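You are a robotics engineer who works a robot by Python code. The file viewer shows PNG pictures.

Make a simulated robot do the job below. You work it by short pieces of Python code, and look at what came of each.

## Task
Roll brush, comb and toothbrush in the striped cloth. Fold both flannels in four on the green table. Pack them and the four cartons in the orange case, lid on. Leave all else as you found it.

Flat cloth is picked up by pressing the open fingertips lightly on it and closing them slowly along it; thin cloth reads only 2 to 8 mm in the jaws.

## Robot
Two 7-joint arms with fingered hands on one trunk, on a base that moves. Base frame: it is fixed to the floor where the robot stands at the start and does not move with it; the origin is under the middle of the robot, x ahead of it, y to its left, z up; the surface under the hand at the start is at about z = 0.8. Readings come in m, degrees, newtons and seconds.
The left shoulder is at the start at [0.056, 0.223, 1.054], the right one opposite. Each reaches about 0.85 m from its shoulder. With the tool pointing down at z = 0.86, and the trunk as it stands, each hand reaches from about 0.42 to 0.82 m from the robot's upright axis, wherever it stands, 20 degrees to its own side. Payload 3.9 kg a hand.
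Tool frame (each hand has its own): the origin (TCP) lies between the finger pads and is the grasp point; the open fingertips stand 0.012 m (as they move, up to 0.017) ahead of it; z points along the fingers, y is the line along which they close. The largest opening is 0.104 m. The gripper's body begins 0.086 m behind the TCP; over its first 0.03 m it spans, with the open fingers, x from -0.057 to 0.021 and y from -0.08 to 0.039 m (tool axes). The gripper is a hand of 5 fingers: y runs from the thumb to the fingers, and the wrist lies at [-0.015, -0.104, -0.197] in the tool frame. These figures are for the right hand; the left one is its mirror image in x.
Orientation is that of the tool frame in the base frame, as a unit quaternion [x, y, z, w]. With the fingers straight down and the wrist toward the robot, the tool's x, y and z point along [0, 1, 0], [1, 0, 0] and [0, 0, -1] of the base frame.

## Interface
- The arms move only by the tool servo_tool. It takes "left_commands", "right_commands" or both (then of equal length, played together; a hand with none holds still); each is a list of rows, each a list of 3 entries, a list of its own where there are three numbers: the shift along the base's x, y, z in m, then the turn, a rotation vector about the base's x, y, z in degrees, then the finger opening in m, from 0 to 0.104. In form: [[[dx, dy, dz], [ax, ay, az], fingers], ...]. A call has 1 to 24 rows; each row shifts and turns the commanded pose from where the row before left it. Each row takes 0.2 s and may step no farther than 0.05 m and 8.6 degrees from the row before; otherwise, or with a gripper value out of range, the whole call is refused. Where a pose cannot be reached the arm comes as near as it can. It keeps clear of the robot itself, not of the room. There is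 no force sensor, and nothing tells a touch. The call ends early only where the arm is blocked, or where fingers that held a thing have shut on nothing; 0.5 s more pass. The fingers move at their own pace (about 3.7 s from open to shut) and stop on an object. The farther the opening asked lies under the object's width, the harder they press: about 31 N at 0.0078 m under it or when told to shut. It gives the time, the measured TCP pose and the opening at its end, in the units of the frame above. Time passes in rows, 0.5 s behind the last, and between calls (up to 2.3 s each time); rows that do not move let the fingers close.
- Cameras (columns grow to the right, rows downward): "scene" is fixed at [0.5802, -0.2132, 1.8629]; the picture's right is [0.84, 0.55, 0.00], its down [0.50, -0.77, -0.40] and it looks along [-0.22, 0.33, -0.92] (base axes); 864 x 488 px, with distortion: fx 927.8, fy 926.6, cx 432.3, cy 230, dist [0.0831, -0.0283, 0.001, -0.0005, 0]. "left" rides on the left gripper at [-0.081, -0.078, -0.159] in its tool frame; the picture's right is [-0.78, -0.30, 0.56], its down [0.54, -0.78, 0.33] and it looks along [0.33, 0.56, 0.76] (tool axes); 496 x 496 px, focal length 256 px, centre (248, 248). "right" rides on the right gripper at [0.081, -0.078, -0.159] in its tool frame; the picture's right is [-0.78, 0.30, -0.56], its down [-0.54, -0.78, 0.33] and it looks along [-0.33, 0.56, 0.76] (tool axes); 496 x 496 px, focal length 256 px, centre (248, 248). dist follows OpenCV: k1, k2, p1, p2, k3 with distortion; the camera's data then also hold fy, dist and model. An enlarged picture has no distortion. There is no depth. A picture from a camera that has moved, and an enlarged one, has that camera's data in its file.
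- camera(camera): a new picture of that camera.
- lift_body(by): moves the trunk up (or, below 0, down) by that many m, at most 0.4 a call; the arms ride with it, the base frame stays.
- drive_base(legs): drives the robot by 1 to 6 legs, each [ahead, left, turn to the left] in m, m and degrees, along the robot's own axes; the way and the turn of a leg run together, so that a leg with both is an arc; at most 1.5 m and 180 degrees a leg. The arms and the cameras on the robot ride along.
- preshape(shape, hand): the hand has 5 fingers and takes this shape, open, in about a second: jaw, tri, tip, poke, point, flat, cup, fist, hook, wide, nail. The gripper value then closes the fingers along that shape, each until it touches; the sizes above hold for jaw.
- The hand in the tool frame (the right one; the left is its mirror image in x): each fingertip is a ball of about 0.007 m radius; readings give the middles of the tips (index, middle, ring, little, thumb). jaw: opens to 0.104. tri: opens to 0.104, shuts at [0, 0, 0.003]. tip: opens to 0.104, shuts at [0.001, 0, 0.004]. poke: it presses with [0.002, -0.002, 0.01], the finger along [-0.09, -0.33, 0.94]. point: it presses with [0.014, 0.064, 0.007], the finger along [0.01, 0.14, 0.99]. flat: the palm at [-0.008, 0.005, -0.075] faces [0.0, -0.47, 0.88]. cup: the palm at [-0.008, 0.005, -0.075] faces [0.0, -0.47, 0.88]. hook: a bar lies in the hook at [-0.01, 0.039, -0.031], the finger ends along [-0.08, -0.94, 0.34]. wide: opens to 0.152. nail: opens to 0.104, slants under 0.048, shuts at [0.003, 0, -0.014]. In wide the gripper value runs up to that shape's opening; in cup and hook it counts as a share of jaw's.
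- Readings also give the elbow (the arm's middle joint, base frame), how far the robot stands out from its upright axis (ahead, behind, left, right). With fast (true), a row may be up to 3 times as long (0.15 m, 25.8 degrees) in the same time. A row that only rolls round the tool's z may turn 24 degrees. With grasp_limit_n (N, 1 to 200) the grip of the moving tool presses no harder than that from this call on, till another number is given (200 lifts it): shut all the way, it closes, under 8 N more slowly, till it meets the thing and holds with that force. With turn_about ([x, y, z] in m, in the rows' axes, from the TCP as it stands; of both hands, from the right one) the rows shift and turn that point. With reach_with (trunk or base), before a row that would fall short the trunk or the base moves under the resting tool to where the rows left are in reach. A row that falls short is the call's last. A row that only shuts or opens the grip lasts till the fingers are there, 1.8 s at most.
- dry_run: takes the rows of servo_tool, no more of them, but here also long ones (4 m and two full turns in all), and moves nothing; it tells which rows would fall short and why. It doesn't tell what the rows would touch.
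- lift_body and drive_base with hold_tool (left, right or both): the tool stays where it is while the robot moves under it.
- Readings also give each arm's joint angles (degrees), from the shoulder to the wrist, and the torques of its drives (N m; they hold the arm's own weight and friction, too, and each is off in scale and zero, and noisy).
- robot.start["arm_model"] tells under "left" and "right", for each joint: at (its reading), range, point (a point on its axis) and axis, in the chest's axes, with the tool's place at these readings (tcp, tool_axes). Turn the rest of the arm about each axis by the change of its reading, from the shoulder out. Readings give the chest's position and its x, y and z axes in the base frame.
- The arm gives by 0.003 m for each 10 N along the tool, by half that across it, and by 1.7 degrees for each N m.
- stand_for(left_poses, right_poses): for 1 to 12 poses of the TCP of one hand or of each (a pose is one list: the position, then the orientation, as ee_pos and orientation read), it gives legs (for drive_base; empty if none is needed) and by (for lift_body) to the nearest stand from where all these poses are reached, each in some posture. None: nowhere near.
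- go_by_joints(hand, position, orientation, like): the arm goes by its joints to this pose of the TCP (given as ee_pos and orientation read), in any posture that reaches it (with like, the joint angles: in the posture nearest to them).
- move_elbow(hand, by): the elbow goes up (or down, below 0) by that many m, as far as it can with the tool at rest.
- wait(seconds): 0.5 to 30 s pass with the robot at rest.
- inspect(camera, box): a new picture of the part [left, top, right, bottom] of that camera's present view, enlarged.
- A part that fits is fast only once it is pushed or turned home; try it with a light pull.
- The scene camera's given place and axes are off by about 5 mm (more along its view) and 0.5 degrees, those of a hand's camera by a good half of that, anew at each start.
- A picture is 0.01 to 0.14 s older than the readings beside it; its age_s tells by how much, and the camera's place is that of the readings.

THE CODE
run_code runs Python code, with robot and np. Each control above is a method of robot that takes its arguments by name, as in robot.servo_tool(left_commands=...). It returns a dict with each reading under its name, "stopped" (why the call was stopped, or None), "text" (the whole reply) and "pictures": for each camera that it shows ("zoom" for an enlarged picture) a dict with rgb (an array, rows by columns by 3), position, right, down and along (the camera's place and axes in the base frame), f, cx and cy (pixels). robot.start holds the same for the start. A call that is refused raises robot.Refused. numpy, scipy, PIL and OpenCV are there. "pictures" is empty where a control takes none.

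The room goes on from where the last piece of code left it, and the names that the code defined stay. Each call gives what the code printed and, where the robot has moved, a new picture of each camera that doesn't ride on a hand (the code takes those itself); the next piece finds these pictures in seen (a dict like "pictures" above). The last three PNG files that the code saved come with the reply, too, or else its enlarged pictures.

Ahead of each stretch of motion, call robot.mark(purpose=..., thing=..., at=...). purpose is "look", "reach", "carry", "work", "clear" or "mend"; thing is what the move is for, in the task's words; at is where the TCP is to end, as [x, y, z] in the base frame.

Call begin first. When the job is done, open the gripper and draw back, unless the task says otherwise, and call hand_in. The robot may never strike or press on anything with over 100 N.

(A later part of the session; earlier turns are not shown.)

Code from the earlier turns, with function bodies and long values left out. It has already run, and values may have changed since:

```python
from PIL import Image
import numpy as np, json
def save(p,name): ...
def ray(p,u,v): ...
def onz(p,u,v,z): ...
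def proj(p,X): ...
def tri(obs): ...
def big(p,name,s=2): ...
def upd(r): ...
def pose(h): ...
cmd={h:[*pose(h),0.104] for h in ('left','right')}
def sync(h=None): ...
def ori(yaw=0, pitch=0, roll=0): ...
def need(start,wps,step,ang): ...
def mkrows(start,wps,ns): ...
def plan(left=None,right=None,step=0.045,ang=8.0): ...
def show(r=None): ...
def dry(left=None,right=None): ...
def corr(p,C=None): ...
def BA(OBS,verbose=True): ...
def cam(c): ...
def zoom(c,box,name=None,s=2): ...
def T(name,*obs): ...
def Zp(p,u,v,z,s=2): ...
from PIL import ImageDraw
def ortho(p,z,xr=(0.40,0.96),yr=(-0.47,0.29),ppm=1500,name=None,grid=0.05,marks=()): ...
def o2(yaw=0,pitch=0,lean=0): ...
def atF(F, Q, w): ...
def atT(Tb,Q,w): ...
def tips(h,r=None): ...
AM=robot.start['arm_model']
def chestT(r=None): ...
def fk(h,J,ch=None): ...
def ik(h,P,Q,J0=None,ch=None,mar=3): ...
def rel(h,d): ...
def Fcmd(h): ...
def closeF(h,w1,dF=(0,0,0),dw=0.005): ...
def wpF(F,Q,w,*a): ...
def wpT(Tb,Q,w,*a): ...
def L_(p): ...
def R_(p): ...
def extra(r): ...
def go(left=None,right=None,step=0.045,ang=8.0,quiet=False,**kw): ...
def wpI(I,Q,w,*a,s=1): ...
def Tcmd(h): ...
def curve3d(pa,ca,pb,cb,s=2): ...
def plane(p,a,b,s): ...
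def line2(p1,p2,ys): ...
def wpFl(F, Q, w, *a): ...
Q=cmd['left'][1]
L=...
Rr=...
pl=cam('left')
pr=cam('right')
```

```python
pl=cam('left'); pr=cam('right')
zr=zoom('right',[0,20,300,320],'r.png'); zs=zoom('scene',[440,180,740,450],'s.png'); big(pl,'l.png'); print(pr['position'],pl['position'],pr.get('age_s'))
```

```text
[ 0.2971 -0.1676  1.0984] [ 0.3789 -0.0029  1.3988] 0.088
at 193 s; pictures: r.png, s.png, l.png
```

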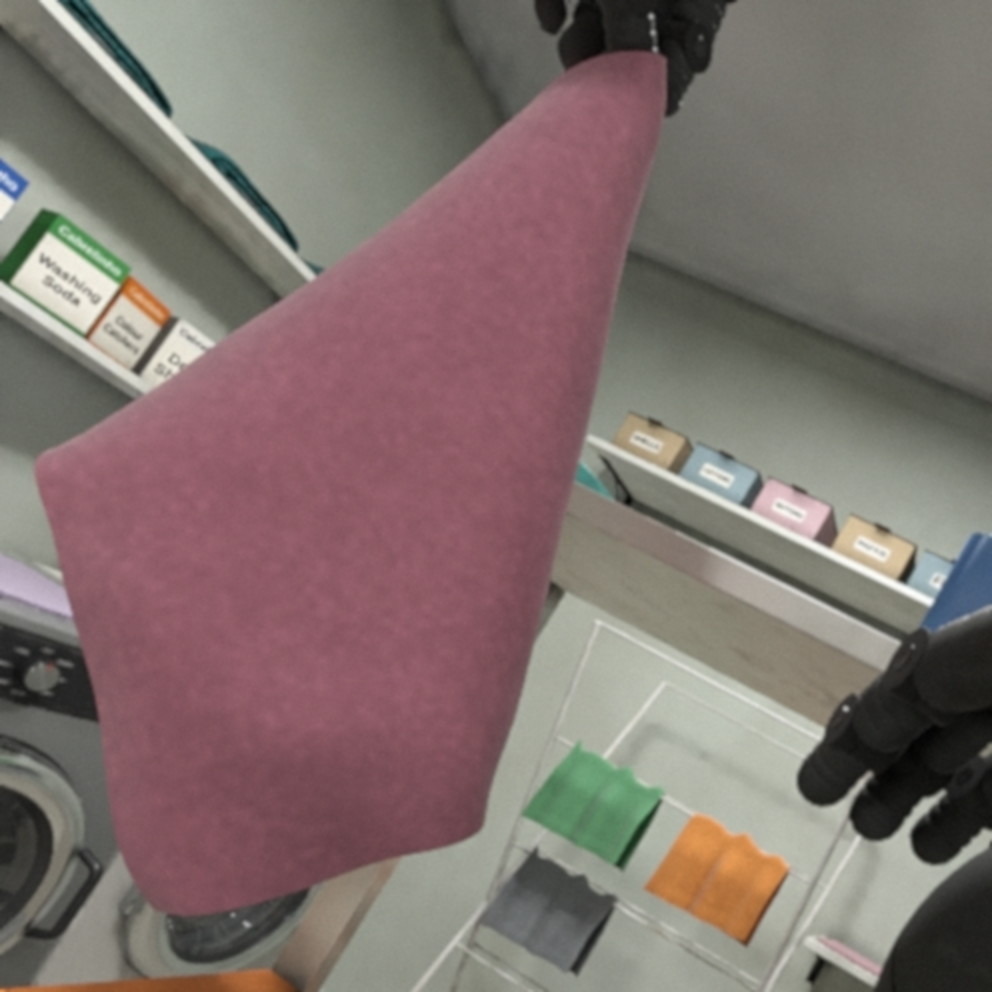

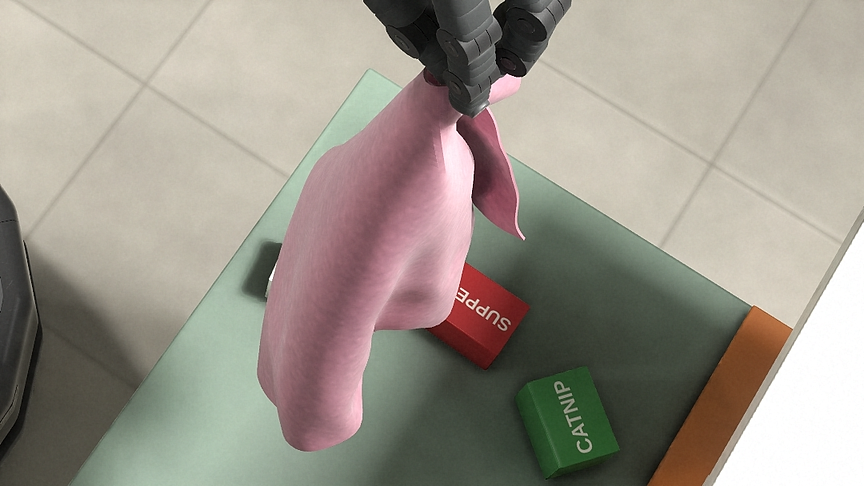

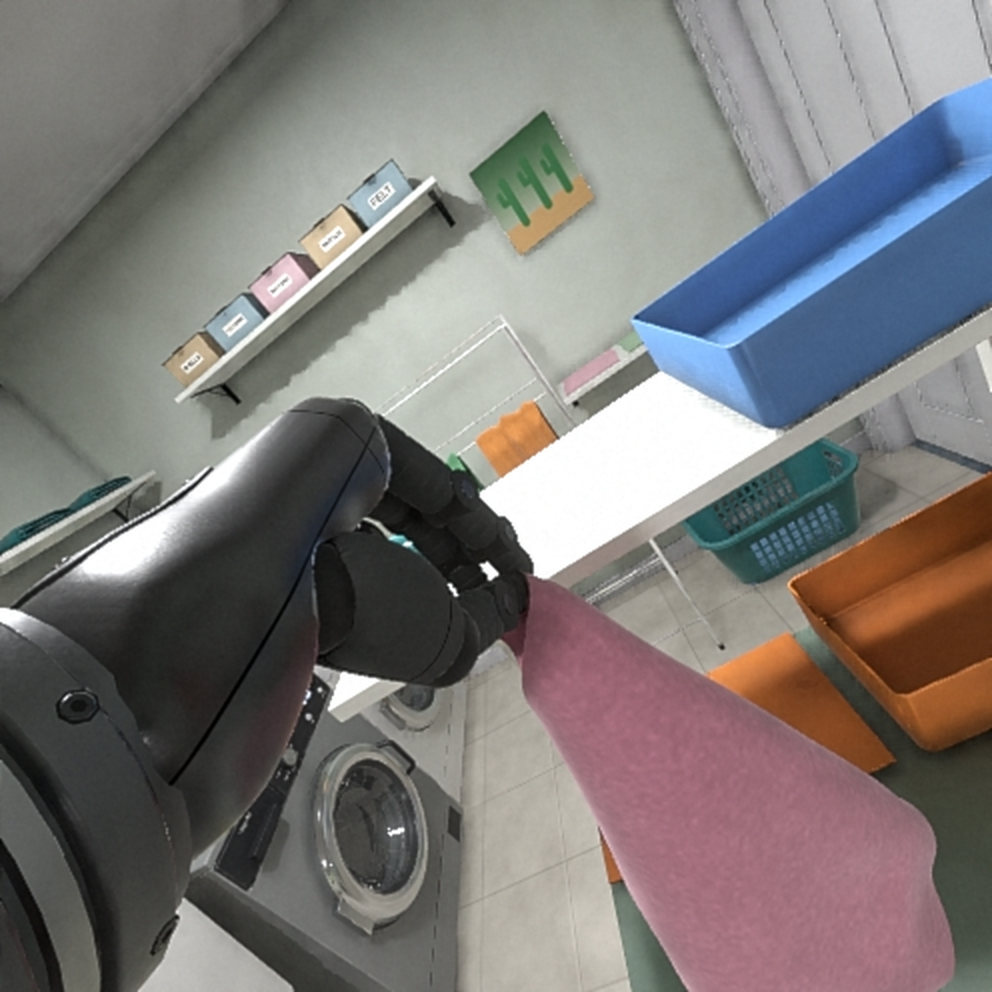

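```python
def epi(pa,u,v,s,pb,sb,ds):
    q=corr(pa); X=onz(q,u/s,v/s,q['position'][2]+1)-q['position']
    if X@q['along']<0: X=-X
    X/=np.linalg.norm(X); out=[]
    for d in ds:
        P=q['position']+d*X; uv=proj(corr(pb),P[None])[0]*sb; out.append((P,uv))
    return out
def drawepi(pa,pts,s,pb,sb,ds,name,show_=True):
    im=Image.fromarray(pb['rgb']); im=im.resize((int(im.width*sb),int(im.height*sb)),Image.LANCZOS); d=ImageDraw.Draw(im)
    cols=['red','yellow','cyan','blue','lime','magenta']
    for k,(u,v) in enumerate(pts):
        o=epi(pa,u,v,s,pb,sb,ds)
        d.line([tuple(x[1]) for x in o],fill=cols[k%6])
        for dd,(P,uv) in zip(ds,o):
            d.ellipse([uv[0]-2,uv[1]-2,uv[0]+2,uv[1]+2],fill=cols[k%6]); d.text((uv[0]+3,uv[1]),'%.2f'%dd,fill=cols[k%6])
        if show_: print(cols[k%6],[(round(dd,2),np.round(P,3).tolist()) for dd,(P,uv) in zip(ds,o)][::2])
    im.save(name)
drawepi(zr,[(38,465),(190,912),(483,825)],2,zs,1.6,np.arange(0.22,0.40,0.02),'e.png')
drawepi(zs,[(525,238),(320,448),(450,315)],1,zr,2,np.arange(0.60,0.95,0.03),'e2.png')
```

```text
red [(np.float64(0.22), [0.43, 0.008, 1.091]), (np.float64(0.26), [0.454, 0.04, 1.09]), (np.float64(0.3), [0.478, 0.072, 1.088]), (np.float64(0.34), [0.502, 0.104, 1.087]), (np.float64(0.38), [0.526, 0.136, 1.085])]
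yellow [(np.float64(0.22), [0.464, -0.043, 1.026]), (np.float64(0.26), [0.494, -0.02, 1.012]), (np.float64(0.3), [0.524, 0.002, 0.999]), (np.float64(0.34), [0.554, 0.025, 0.986]), (np.float64(0.38), [0.584, 0.048, 0.973])]
cyan [(np.float64(0.22), [0.494, -0.073, 1.066]), (np.float64(0.26), [0.53, -0.056, 1.06]), (np.float64(0.3), [0.565, -0.039, 1.054]), (np.float64(0.34), [0.601, -0.022, 1.049]), (np.float64(0.38), [0.636, -0.004, 1.043])]
red [(np.float64(0.6), [0.593, 0.01, 1.305]), (np.float64(0.66), [0.594, 0.031, 1.249]), (np.float64(0.72), [0.595, 0.053, 1.193]), (np.float64(0.78), [0.596, 0.075, 1.137]), (np.float64(0.84), [0.597, 0.097, 1.081]), (np.float64(0.9), [0.598, 0.119, 1.025])]
yellow [(np.float64(0.6), [0.57, -0.086, 1.276]), (np.float64(0.66), [0.569, -0.073, 1.217]), (np.float64(0.72), [0.568, -0.061, 1.159]), (np.float64(0.78), [0.567, -0.049, 1.1]), (np.float64(0.84), [0.565, -0.036, 1.041]), (np.float64(0.9), [0.564, -0.024, 0.983])]
cyan [(np.float64(0.6), [0.585, -0.025, 1.292]), (np.float64(0.66), [0.585, -0.006, 1.235]), (np.float64(0.72), [0.585, 0.012, 1.178]), (np.float64(0.78), [0.585, 0.031, 1.121]), (np.float64(0.84), [0.586, 0.049, 1.064]), (np.float64(0.9), [0.586, 0.068, 1.007])]
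at 193 s; pictures: e.png, e2.png
```

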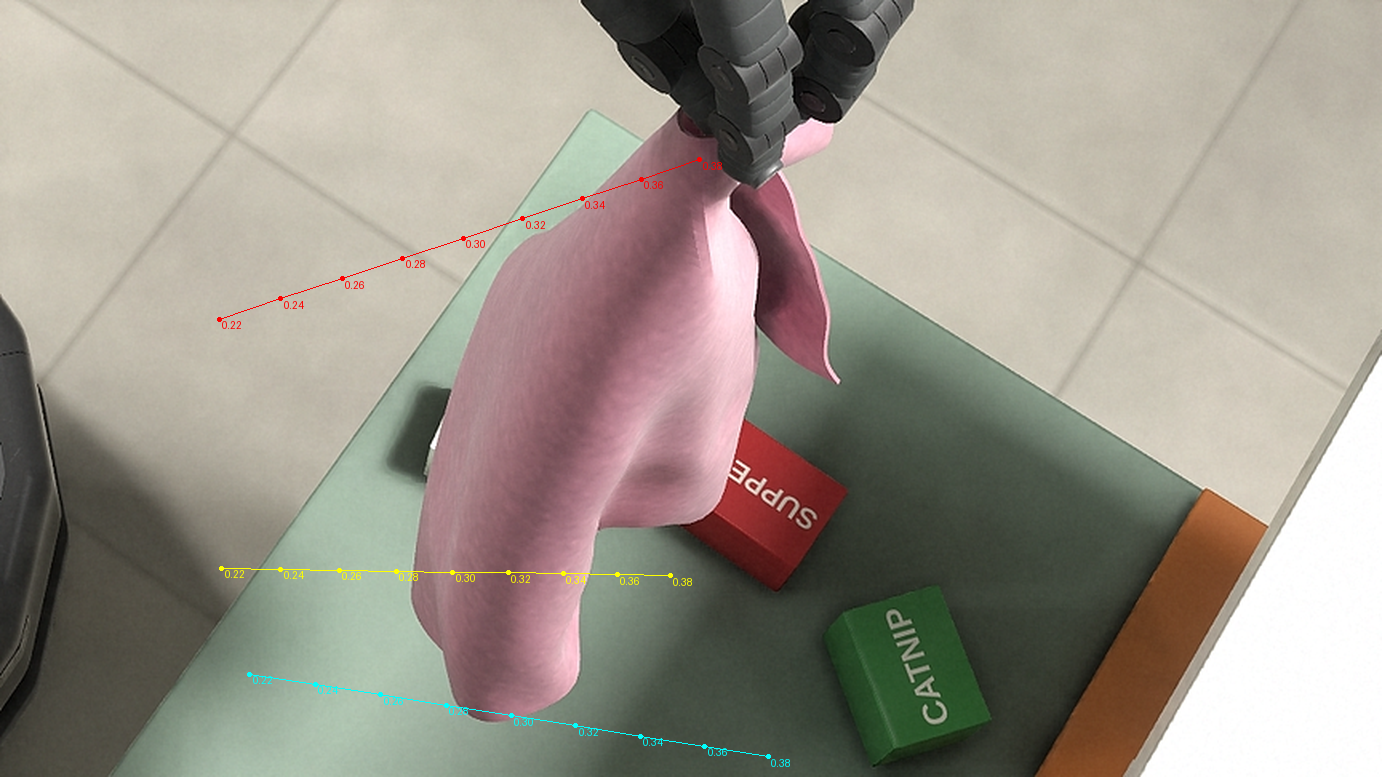

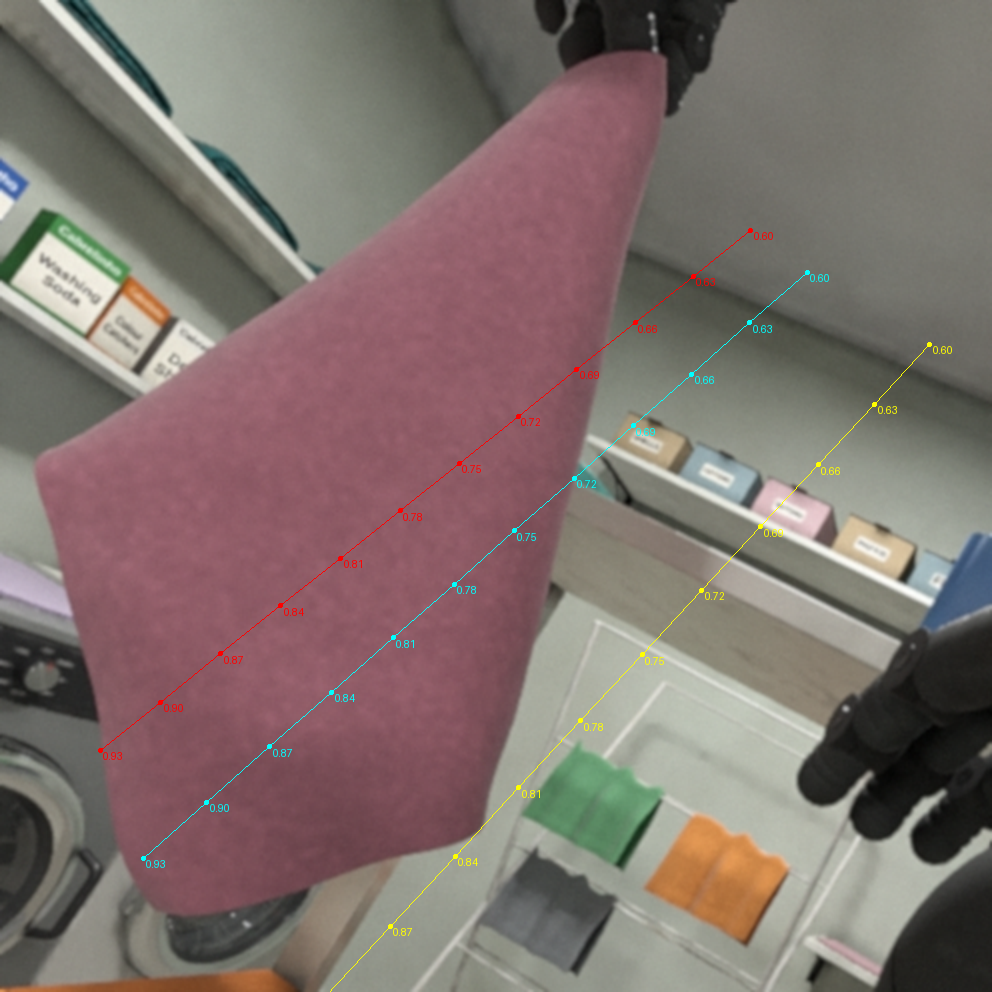

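```python
print(AM['left']['range']); print(AM['right']['range'])
for P in ([0.50,0.06,1.24],[0.47,0.08,1.20]):
  for yaw,pit in [(-90,35),(-110,35),(-125,35),(-125,50),(-140,35)]:
    J=None
    for f in np.linspace(0.2,1,5):
        J,e,a,pts=ik('left',cmd['left'][0]*(1-f)+np.array(P)*f,o2(-6+(yaw+6)*f,35+(pit-35)*f,-4),J)
    print(P,yaw,pit,np.round(J),round(e*1000,1),round(a,1),np.round(pts[3],2),np.round(pts[5],2))
dry(left=[(np.array([0.50,0.06,1.24]),o2(-120,40,-4),0)])
```

```text
[[-66.0, 170.0], [-23.0, 147.0], [-147.0, 147.0], [2.0, 144.0], [-164.0, 164.0], [-115.0, 115.0], [-172.0, 172.0]]
[[-66.0, 170.0], [-23.0, 147.0], [-147.0, 147.0], [2.0, 144.0], [-164.0, 164.0], [-115.0, 115.0], [-172.0, 172.0]]
[0.5, 0.06, 1.24] -90 35 [ 84.  30. -33.  73. 121. -88. -37.] 0.0 0.0 [0.32 0.34 1.13] [0.53 0.26 1.34]
[0.5, 0.06, 1.24] -110 35 [  91.   19.  -32.   49.  125. -109.  -52.] 0.0 0.0 [0.35 0.28 1.17] [0.59 0.24 1.34]
[0.5, 0.06, 1.24] -125 35 [ 105.   20.  -76.   37.  161. -112.  -73.] 7.5 4.0 [0.34 0.28 1.24] [0.62 0.21 1.34]
[0.5, 0.06, 1.24] -125 50 [  96.   19.  -60.   35.  161. -112.  -67.] 6.0 3.1 [0.35 0.27 1.19] [0.63 0.23 1.28]
[0.5, 0.06, 1.24] -140 35 [ 104.   21.  -75.   42.  161. -112.  -76.] 25.7 14.1 [0.34 0.28 1.23] [0.61 0.2  1.34]
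[0.47, 0.08, 1.2] -90 35 [ 75.  38. -32.  85. 125. -84. -38.] 0.0 0.0 [0.29 0.37 1.1 ] [0.5  0.28 1.3 ]
[0.47, 0.08, 1.2] -110 35 [  81.   27.  -32.   65.  129. -105.  -49.] 0.0 0.0 [0.33 0.32 1.12] [0.56 0.26 1.3 ]
[0.47, 0.08, 1.2] -125 35 [  98.   26.  -68.   49.  155. -112.  -70.] 0.0 0.0 [0.34 0.31 1.2 ] [0.61 0.23 1.3 ]
[0.47, 0.08, 1.2] -125 50 [  86.   24.  -51.   48.  155. -112.  -65.] 0.0 0.0 [0.34 0.3  1.14] [0.62 0.24 1.25]
[0.47, 0.08, 1.2] -140 35 [ 101.   27.  -76.   52.  161. -112.  -78.] 17.0 9.7 [0.33 0.31 1.21] [0.6  0.21 1.3 ]
every row is in reach
left fingertips at the last pose, as now bent (base frame): [[0.489, 0.06, 1.24], [0.507, 0.052, 1.239], [0.523, 0.046, 1.238], [0.538, 0.044, 1.247], [0.499, 0.064, 1.237]]
at 196 s; pictures: scene
```

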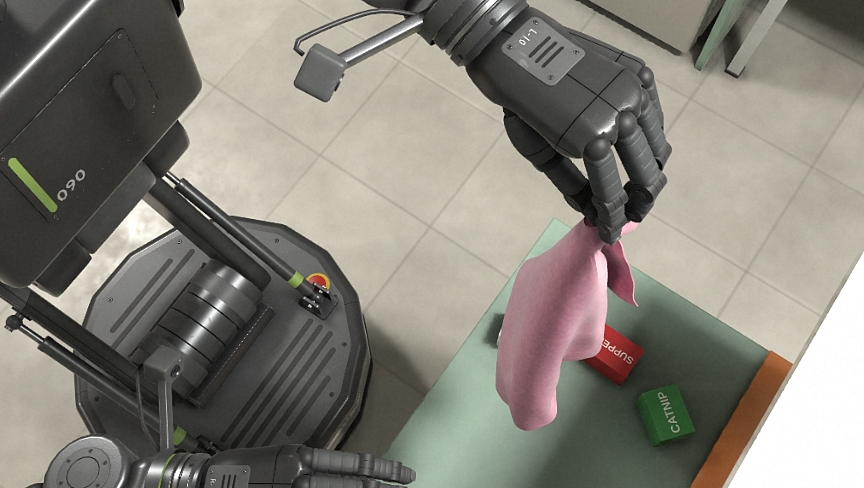

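```python
robot.mark(purpose='reach',thing='pink flannel',at=[0.50,-0.11,1.02])
L=[(np.array([0.47,0.075,1.235]),o2(-110,38,-4),0)]
Rr=[(np.array([0.505,-0.115,1.02]),o2(10,5,70),0.07)]
dry(left=L,right=Rr)
go(left=L,right=Rr,ang=7)
robot.wait(seconds=1.0)
pl=cam('left'); pr=cam('right')
big(pr,'r.png'); zs=zoom('scene',[340,180,740,450],'s.png'); big(pl,'l.png')
```

```text
every row is in reach
left fingertips at the last pose, as now bent (base frame): [[0.459, 0.073, 1.234], [0.478, 0.069, 1.234], [0.495, 0.066, 1.233], [0.511, 0.065, 1.242], [0.469, 0.079, 1.232]]
right fingertips at the last pose, as now bent (base frame): [[0.535, -0.105, 1.027], [0.538, -0.11, 1.011], [0.542, -0.119, 0.996], [0.547, -0.134, 0.987], [0.473, -0.119, 1.016]]
left [0.4689 0.0765 1.2342] err mm [-1.1  1.5 -0.8] deg [-0.3  0.4 -0.1] w 0.0 J [85.7, 27.8, -36.7, 63.3, 136.3, -101.7, -48.8] elb [0.331, 0.325, 1.142]
right [ 0.5059 -0.1163  1.0194] err mm [ 0.9 -1.3 -0.6] deg [-0.   0.3  0.2] w 0.0709 J [97.0, 56.5, -113.4, 106.1, 28.9, 12.4, 128.5] elb [0.231, -0.526, 1.169]
t 200.0 base [0.0118, -0.0417, -0.2] chest [-0.0024, -0.0405, 1.1635]
at 201 s; pictures: scene, r.png, s.png, l.png
```

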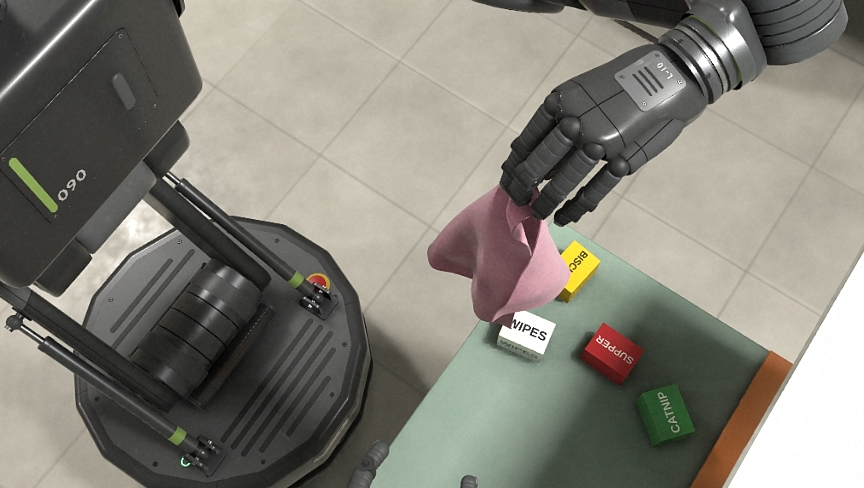

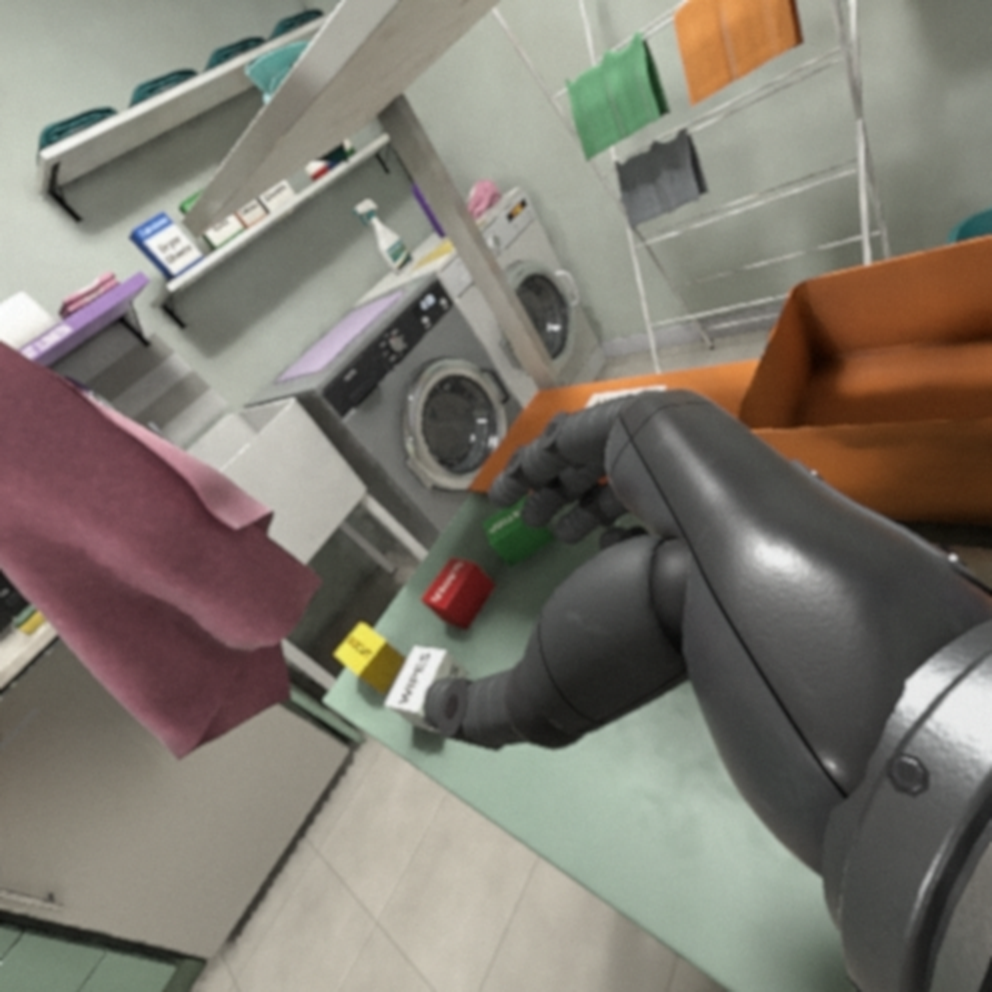

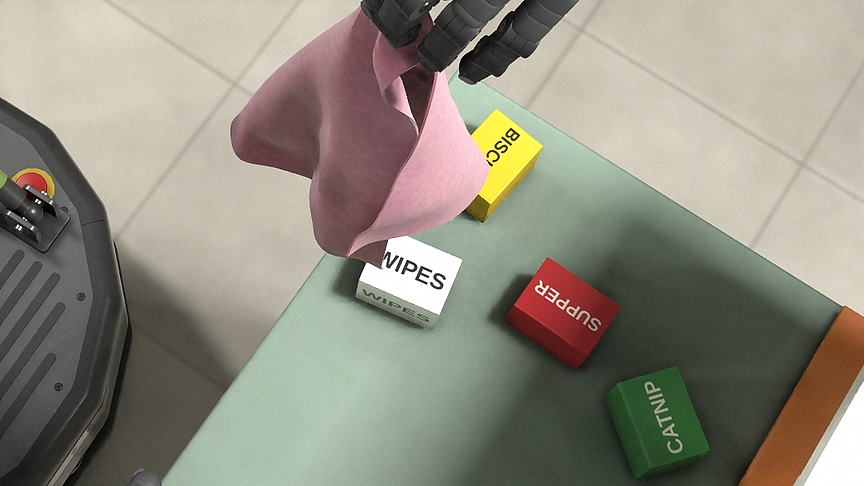

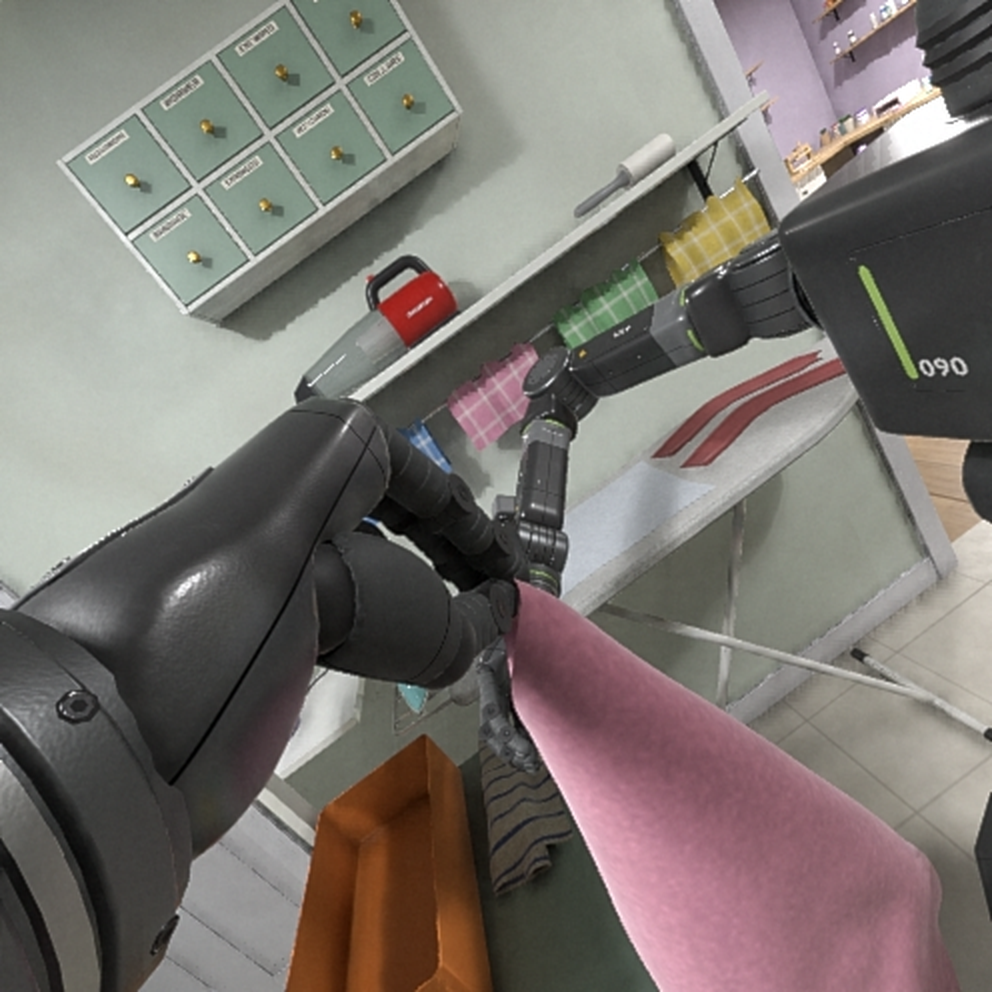

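```python
zr=zoom('right',[0,170,220,390],'r.png'); zs=zoom('scene',[400,190,660,336],'s.png'); big(zs,'s.png',2)
```

```text
at 201 s; pictures: r.png, s.png
```

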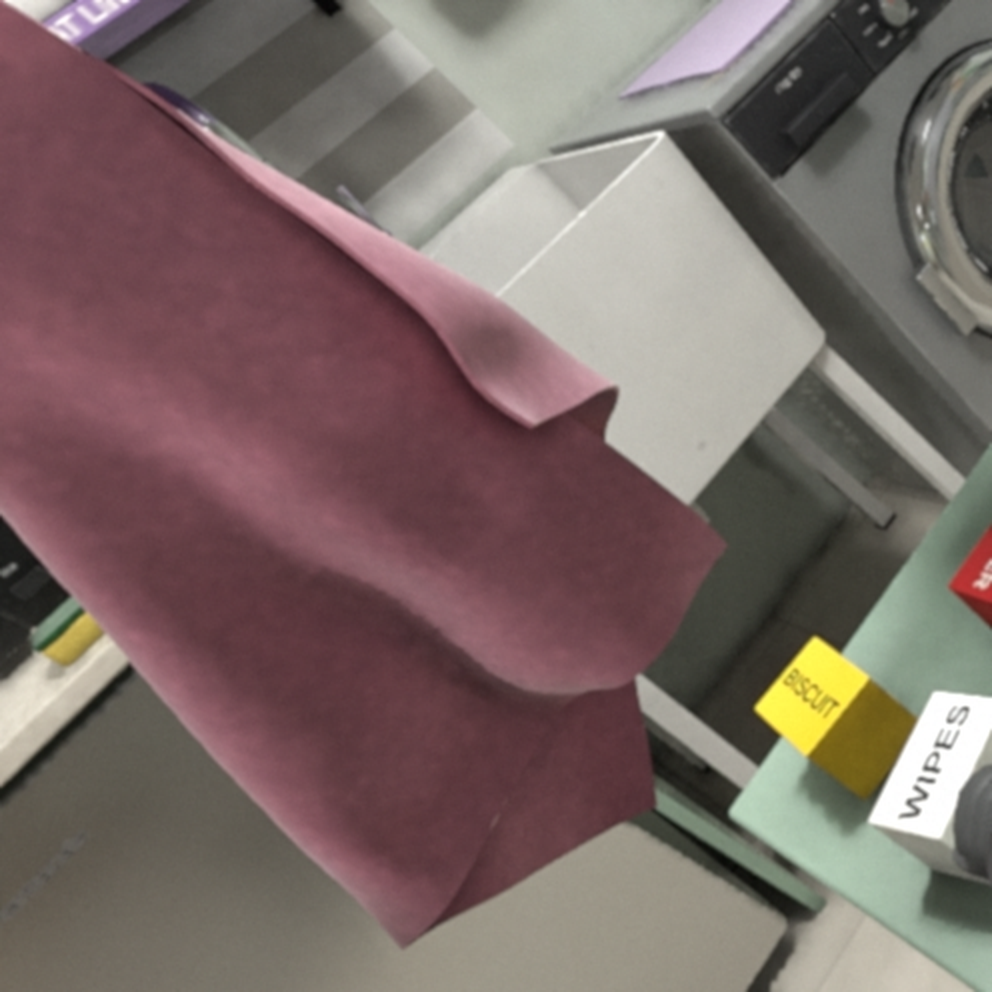

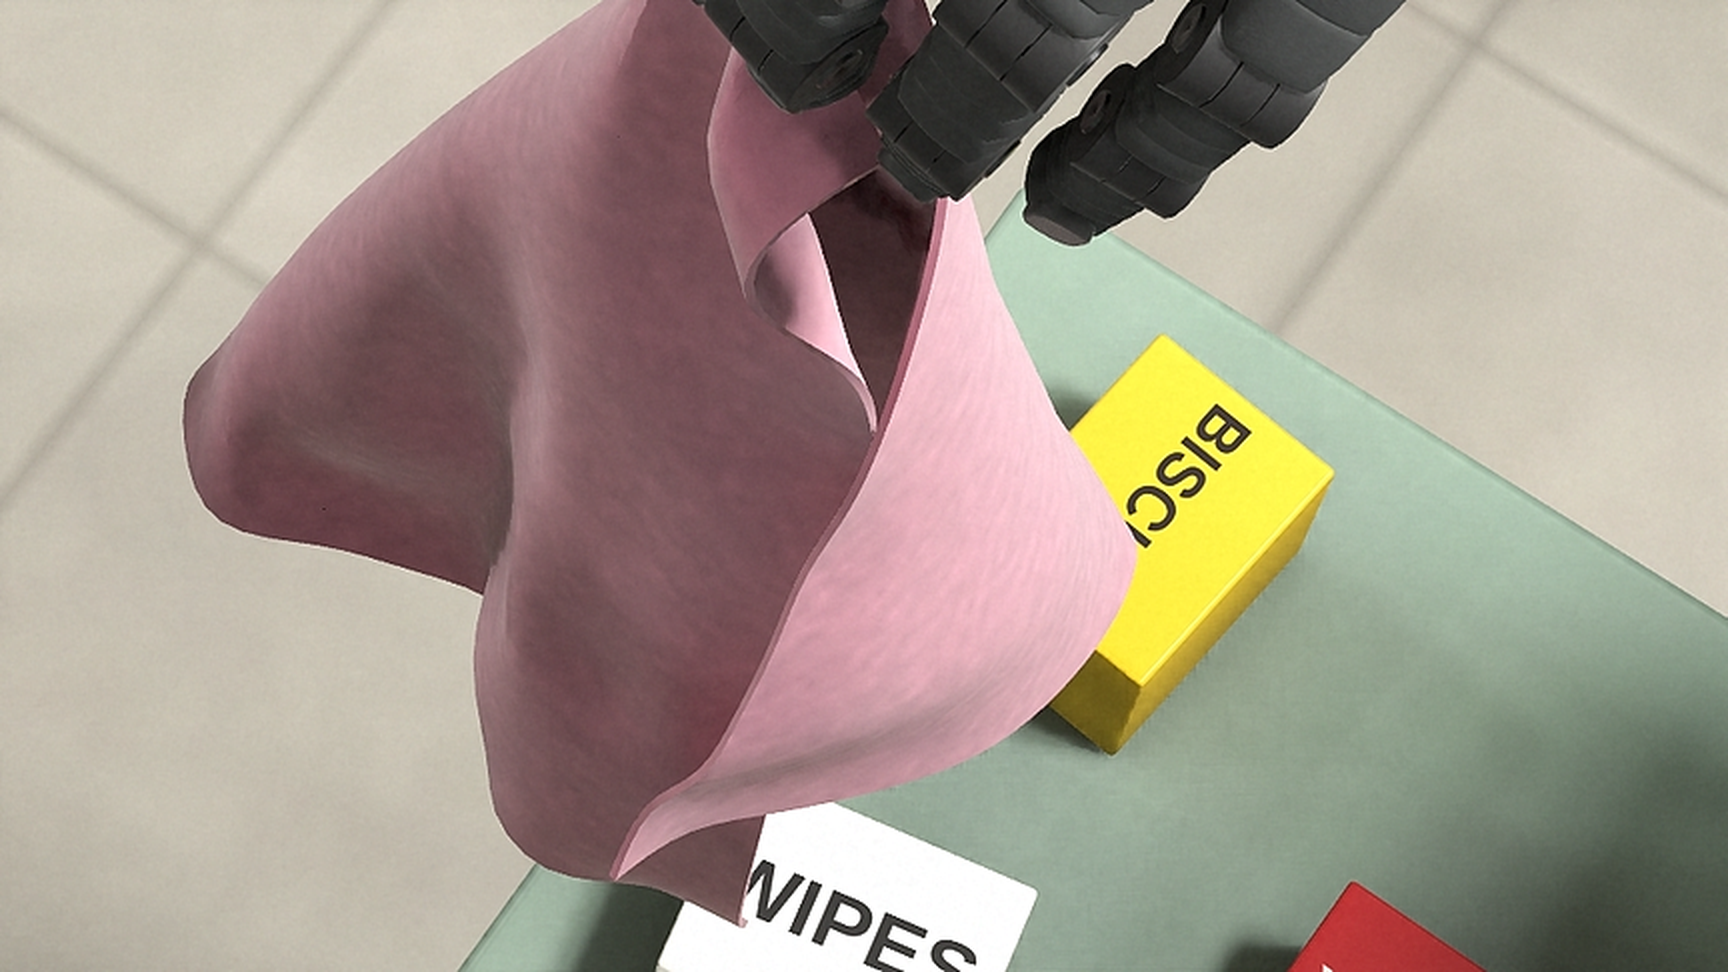

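```python
B=T('B',(zs,615,877,2),(zr,535,427,2))
D=T('D',(zs,745,922,2),(zr,725,545,2))
print('edge BA'); E1=curve3d(zs,[(650,812),(705,770),(760,670),(810,565),(875,435)],zr,[(535,427),(480,390),(430,325),(370,270),(300,218),(240,172),(150,92),(60,40)])
print('edge BC'); E2=curve3d(zs,[(660,848),(720,822),(830,800),(950,765),(1050,705)],zr,[(535,427),(570,408),(600,392),(617,388),(612,410),(604,440)])
print('lobe'); E3=curve3d(zs,[(700,905),(640,885),(560,872),(510,840),(480,740),(478,640)],zr,[(725,545),(690,600),(665,650),(635,678),(590,692),(540,693),(490,668),(420,612),(340,570),(250,500)])
print(pr['position'])
```

```text
B [0.4902 0.0249 1.0586] [[-0.1, -0.3], [0.1, -0.1]]
D [0.5021 0.0492 0.991 ] [[0.3, 0.2], [-0.1, 0.1]]
edge BA
(np.float64(650.0), np.float64(812.0)) [0.4904 0.0326 1.0675] 0.1
(np.float64(705.0), np.float64(770.0)) [0.4928 0.0438 1.0609] 0.24
(np.float64(760.0), np.float64(670.0)) [0.4969 0.0445 1.1073] 0.24
(np.float64(810.0), np.float64(565.0)) [0.4973 0.0527 1.1286] 0.24
(np.float64(875.0), np.float64(435.0)) [0.4986 0.0611 1.1578] 0.24
edge BC
(np.float64(660.0), np.float64(848.0)) [0.4929 0.0325 1.0558] 0.14
(np.float64(720.0), np.float64(822.0)) [0.4974 0.0413 1.0521] 0.1
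(np.float64(830.0), np.float64(800.0)) [0.5067 0.058  1.0343] 0.14
(np.float64(950.0), np.float64(765.0)) [0.5184 0.0708 1.0368] 0.14
(np.float64(1050.0), np.float64(705.0)) [0.5248 0.0888 1.0297] 2.08
lobe
(np.float64(700.0), np.float64(905.0)) [0.495  0.0479 0.9908] 0.73
(np.float64(640.0), np.float64(885.0)) [0.4863 0.0455 0.9911] 0.67
(np.float64(560.0), np.float64(872.0)) [0.4753 0.0408 0.9912] 0.3
(np.float64(510.0), np.float64(840.0)) [0.4665 0.041  0.9909] 0.34
(np.float64(480.0), np.float64(740.0)) [0.455 0.051 0.993] 0.46
(np.float64(478.0), np.float64(640.0)) [0.4473 0.0619 0.9997] 0.34
[ 0.4403 -0.2517  1.1426]
at 201 s; pictures: none, as the robot has not moved
```

```python
Qb=o2(-16,0,72); print(np.round(Qb.as_matrix().T,2))
Tb=np.array([0.481,0.046,1.066]); zb=Qb.apply([0,0,1])
robot.mark(purpose='reach',thing='pink flannel',at=[0.495,0.042,1.067])
go(right=[wpT(Tb-0.075*zb,o2(-10,1,72),0.05),wpT(Tb-0.03*zb,Qb,0.04,0.02)])
print(np.round(tips('right'),4))
pr=cam('right'); zr=zoom('right',[110,190,330,410],'r.png'); zs=zoom('scene',[400,230,660,376],'s.png'); big(zs,'s.png',2)
```

```text
[[ 0.09  0.3   0.95]
 [ 0.96 -0.28  0.  ]
 [ 0.26  0.91 -0.31]]
left [0.4691 0.0777 1.234 ] err mm [-0.9  2.7 -1. ] deg [-0.2  0.5  0.1] w 0.0 J [85.8, 27.8, -36.7, 63.3, 136.2, -101.7, -48.6] elb [0.331, 0.325, 1.142]
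right [0.4992 0.0079 1.075 ] err mm [ 0.9 -0.5 -1.2] deg [0.1 0.3 0.1] w 0.0397 J [73.8, 36.9, -76.9, 124.1, 13.8, -53.7, 145.7] elb [0.295, -0.444, 1.077]
t 203.8 base [0.0118, -0.0417, -0.2] chest [-0.0025, -0.0395, 1.1629]
[[ 0.5257  0.0059  1.0795]
 [ 0.5251  0.001   1.0629]
 [ 0.5235 -0.0077  1.0491]
 [ 0.5204 -0.0234  1.0378]
 [ 0.4733  0.0175  1.0744]]
at 204 s; pictures: scene, r.png, s.png
```

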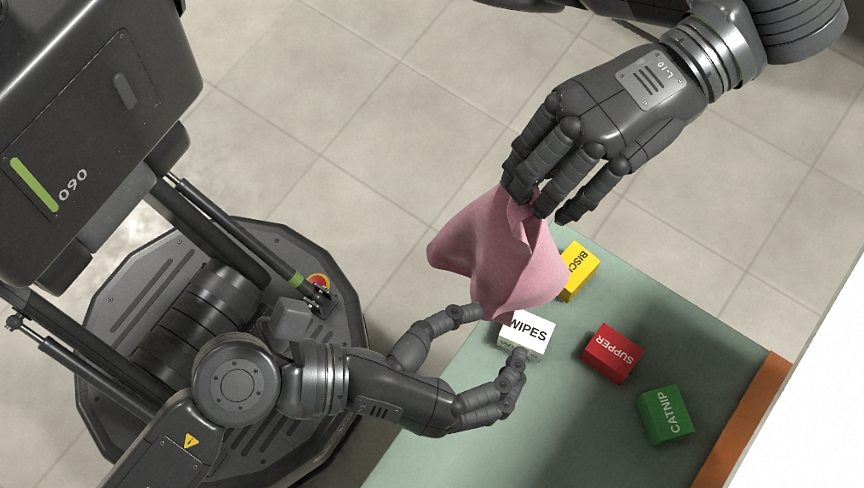

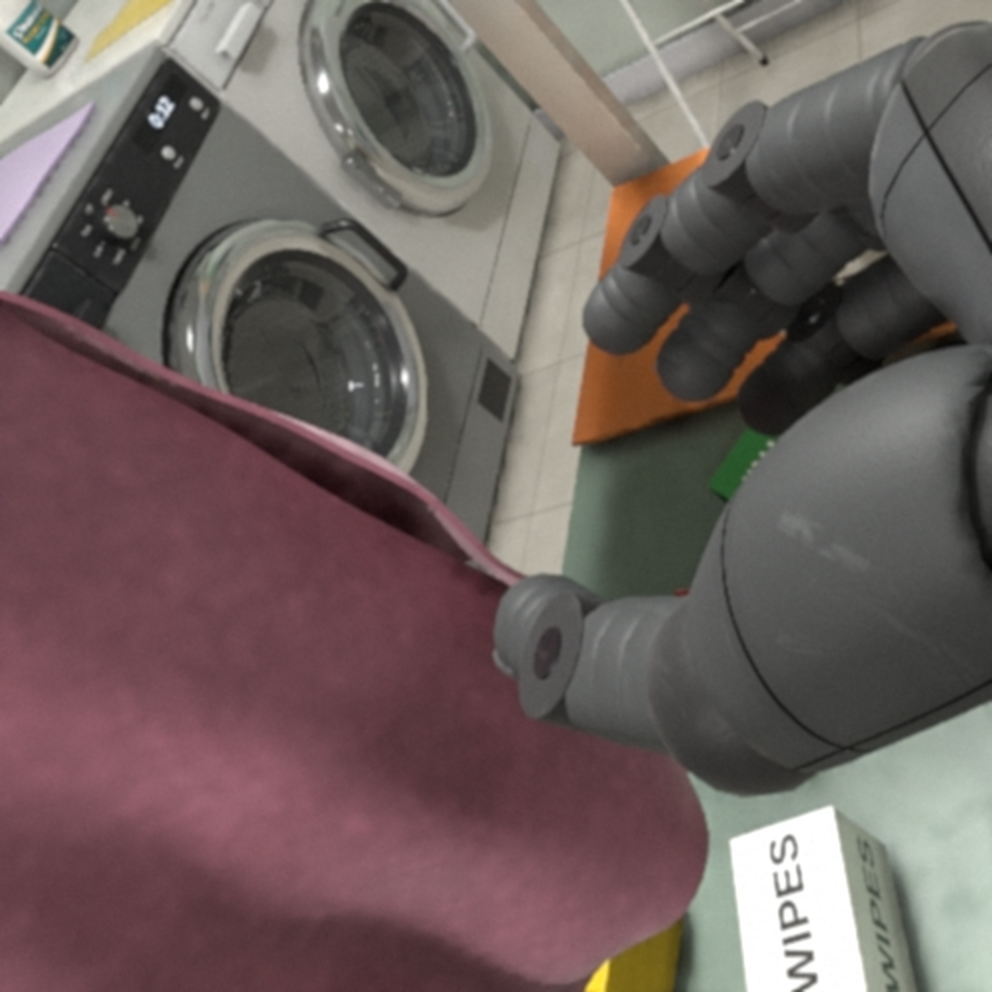

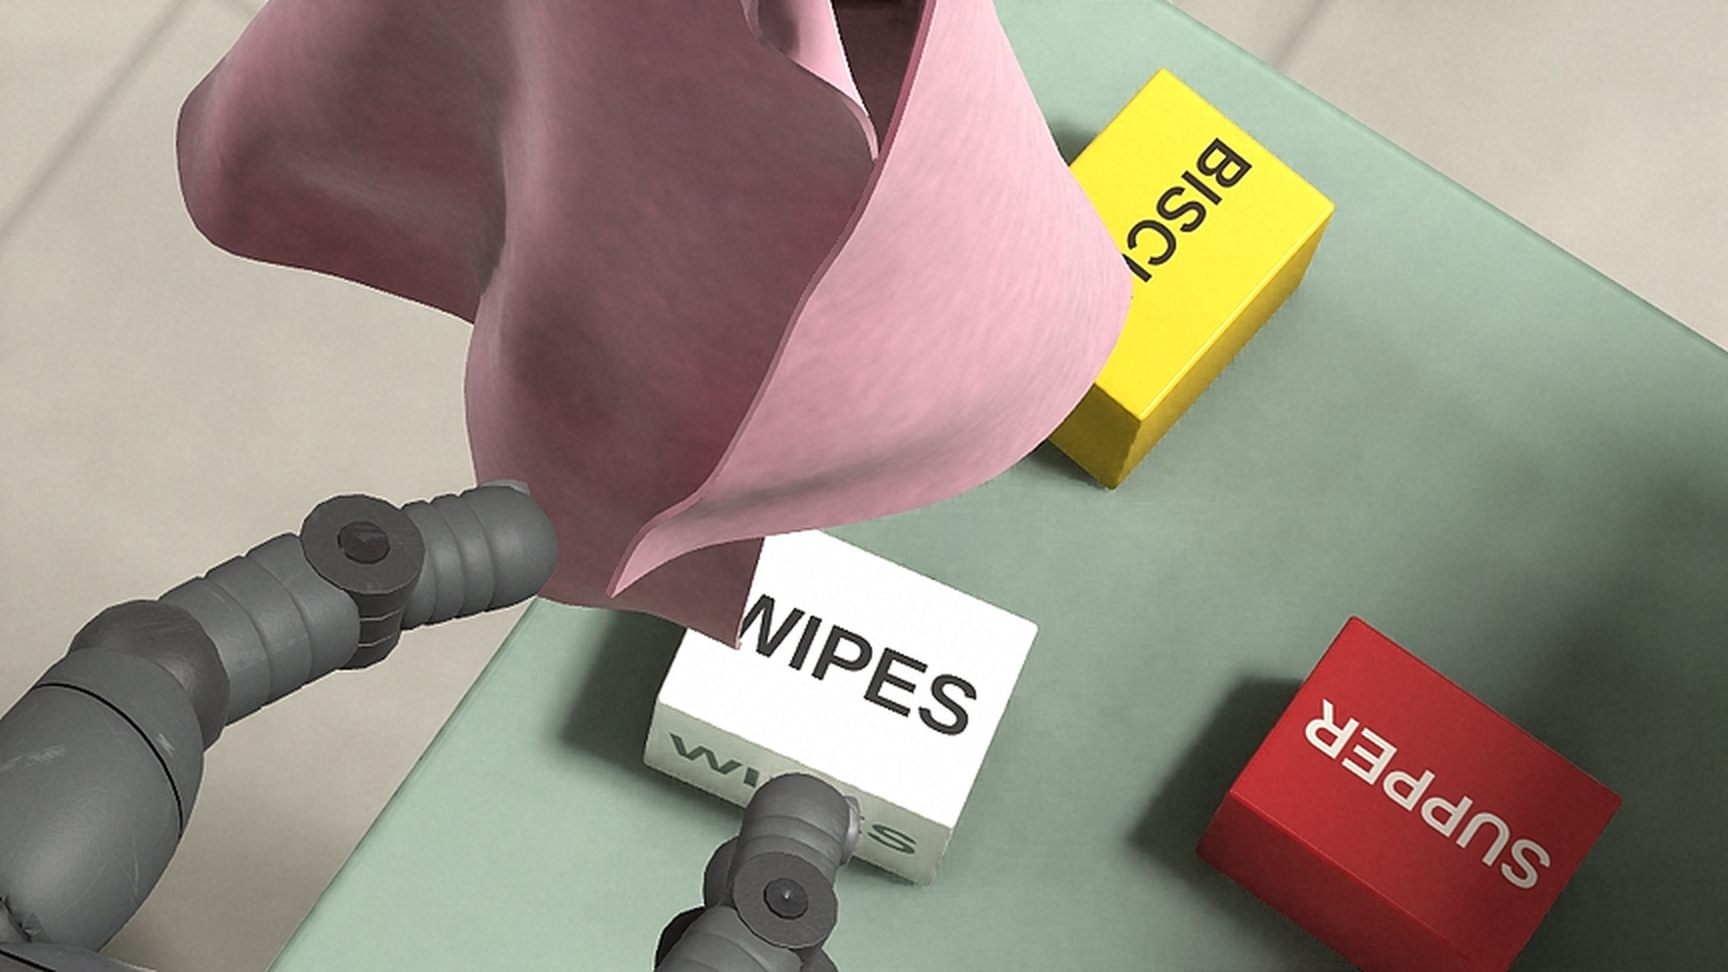

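```python
Rr=[wpT([0.4815,0.046,1.067],Qb,0.036,0.012),wpT([0.484,0.049,1.067],Qb,0.026),wpT([0.486,0.050,1.067],Qb,0.016),wpT([0.488,0.050,1.067],Qb,0.006)]
Rr.append((Rr[-1][0],Qb,0.0,0.01,2))
go(right=Rr,grasp_limit_n=15)
print(np.round(tips('right'),4))
pr=cam('right'); zr=zoom('right',[110,190,330,410],'r.png'); zs=zoom('scene',[400,230,660,376],'s.png'); big(zs,'s.png',2)
```

```text
left [0.469  0.0779 1.234 ] err mm [-1.   2.9 -1. ] deg [-0.2  0.5  0.1] w 0.0 J [85.7, 27.8, -36.7, 63.3, 136.2, -101.7, -48.7] elb [0.33, 0.325, 1.142]
right [0.497  0.0436 1.0673] err mm [ 0.2 -0.9 -0.6] deg [0.2 0.2 0.1] w 0.0 J [72.8, 30.2, -78.0, 121.2, 10.4, -57.2, 146.8] elb [0.312, -0.411, 1.067]
t 207.2 base [0.0118, -0.0417, -0.2] chest [-0.0026, -0.0392, 1.1636]
[[0.5016 0.0487 1.0733]
 [0.4995 0.044  1.0572]
 [0.4943 0.0353 1.0409]
 [0.4921 0.0189 1.0303]
 [0.4904 0.0481 1.0654]]
at 209 s; pictures: scene, r.png, s.png
```

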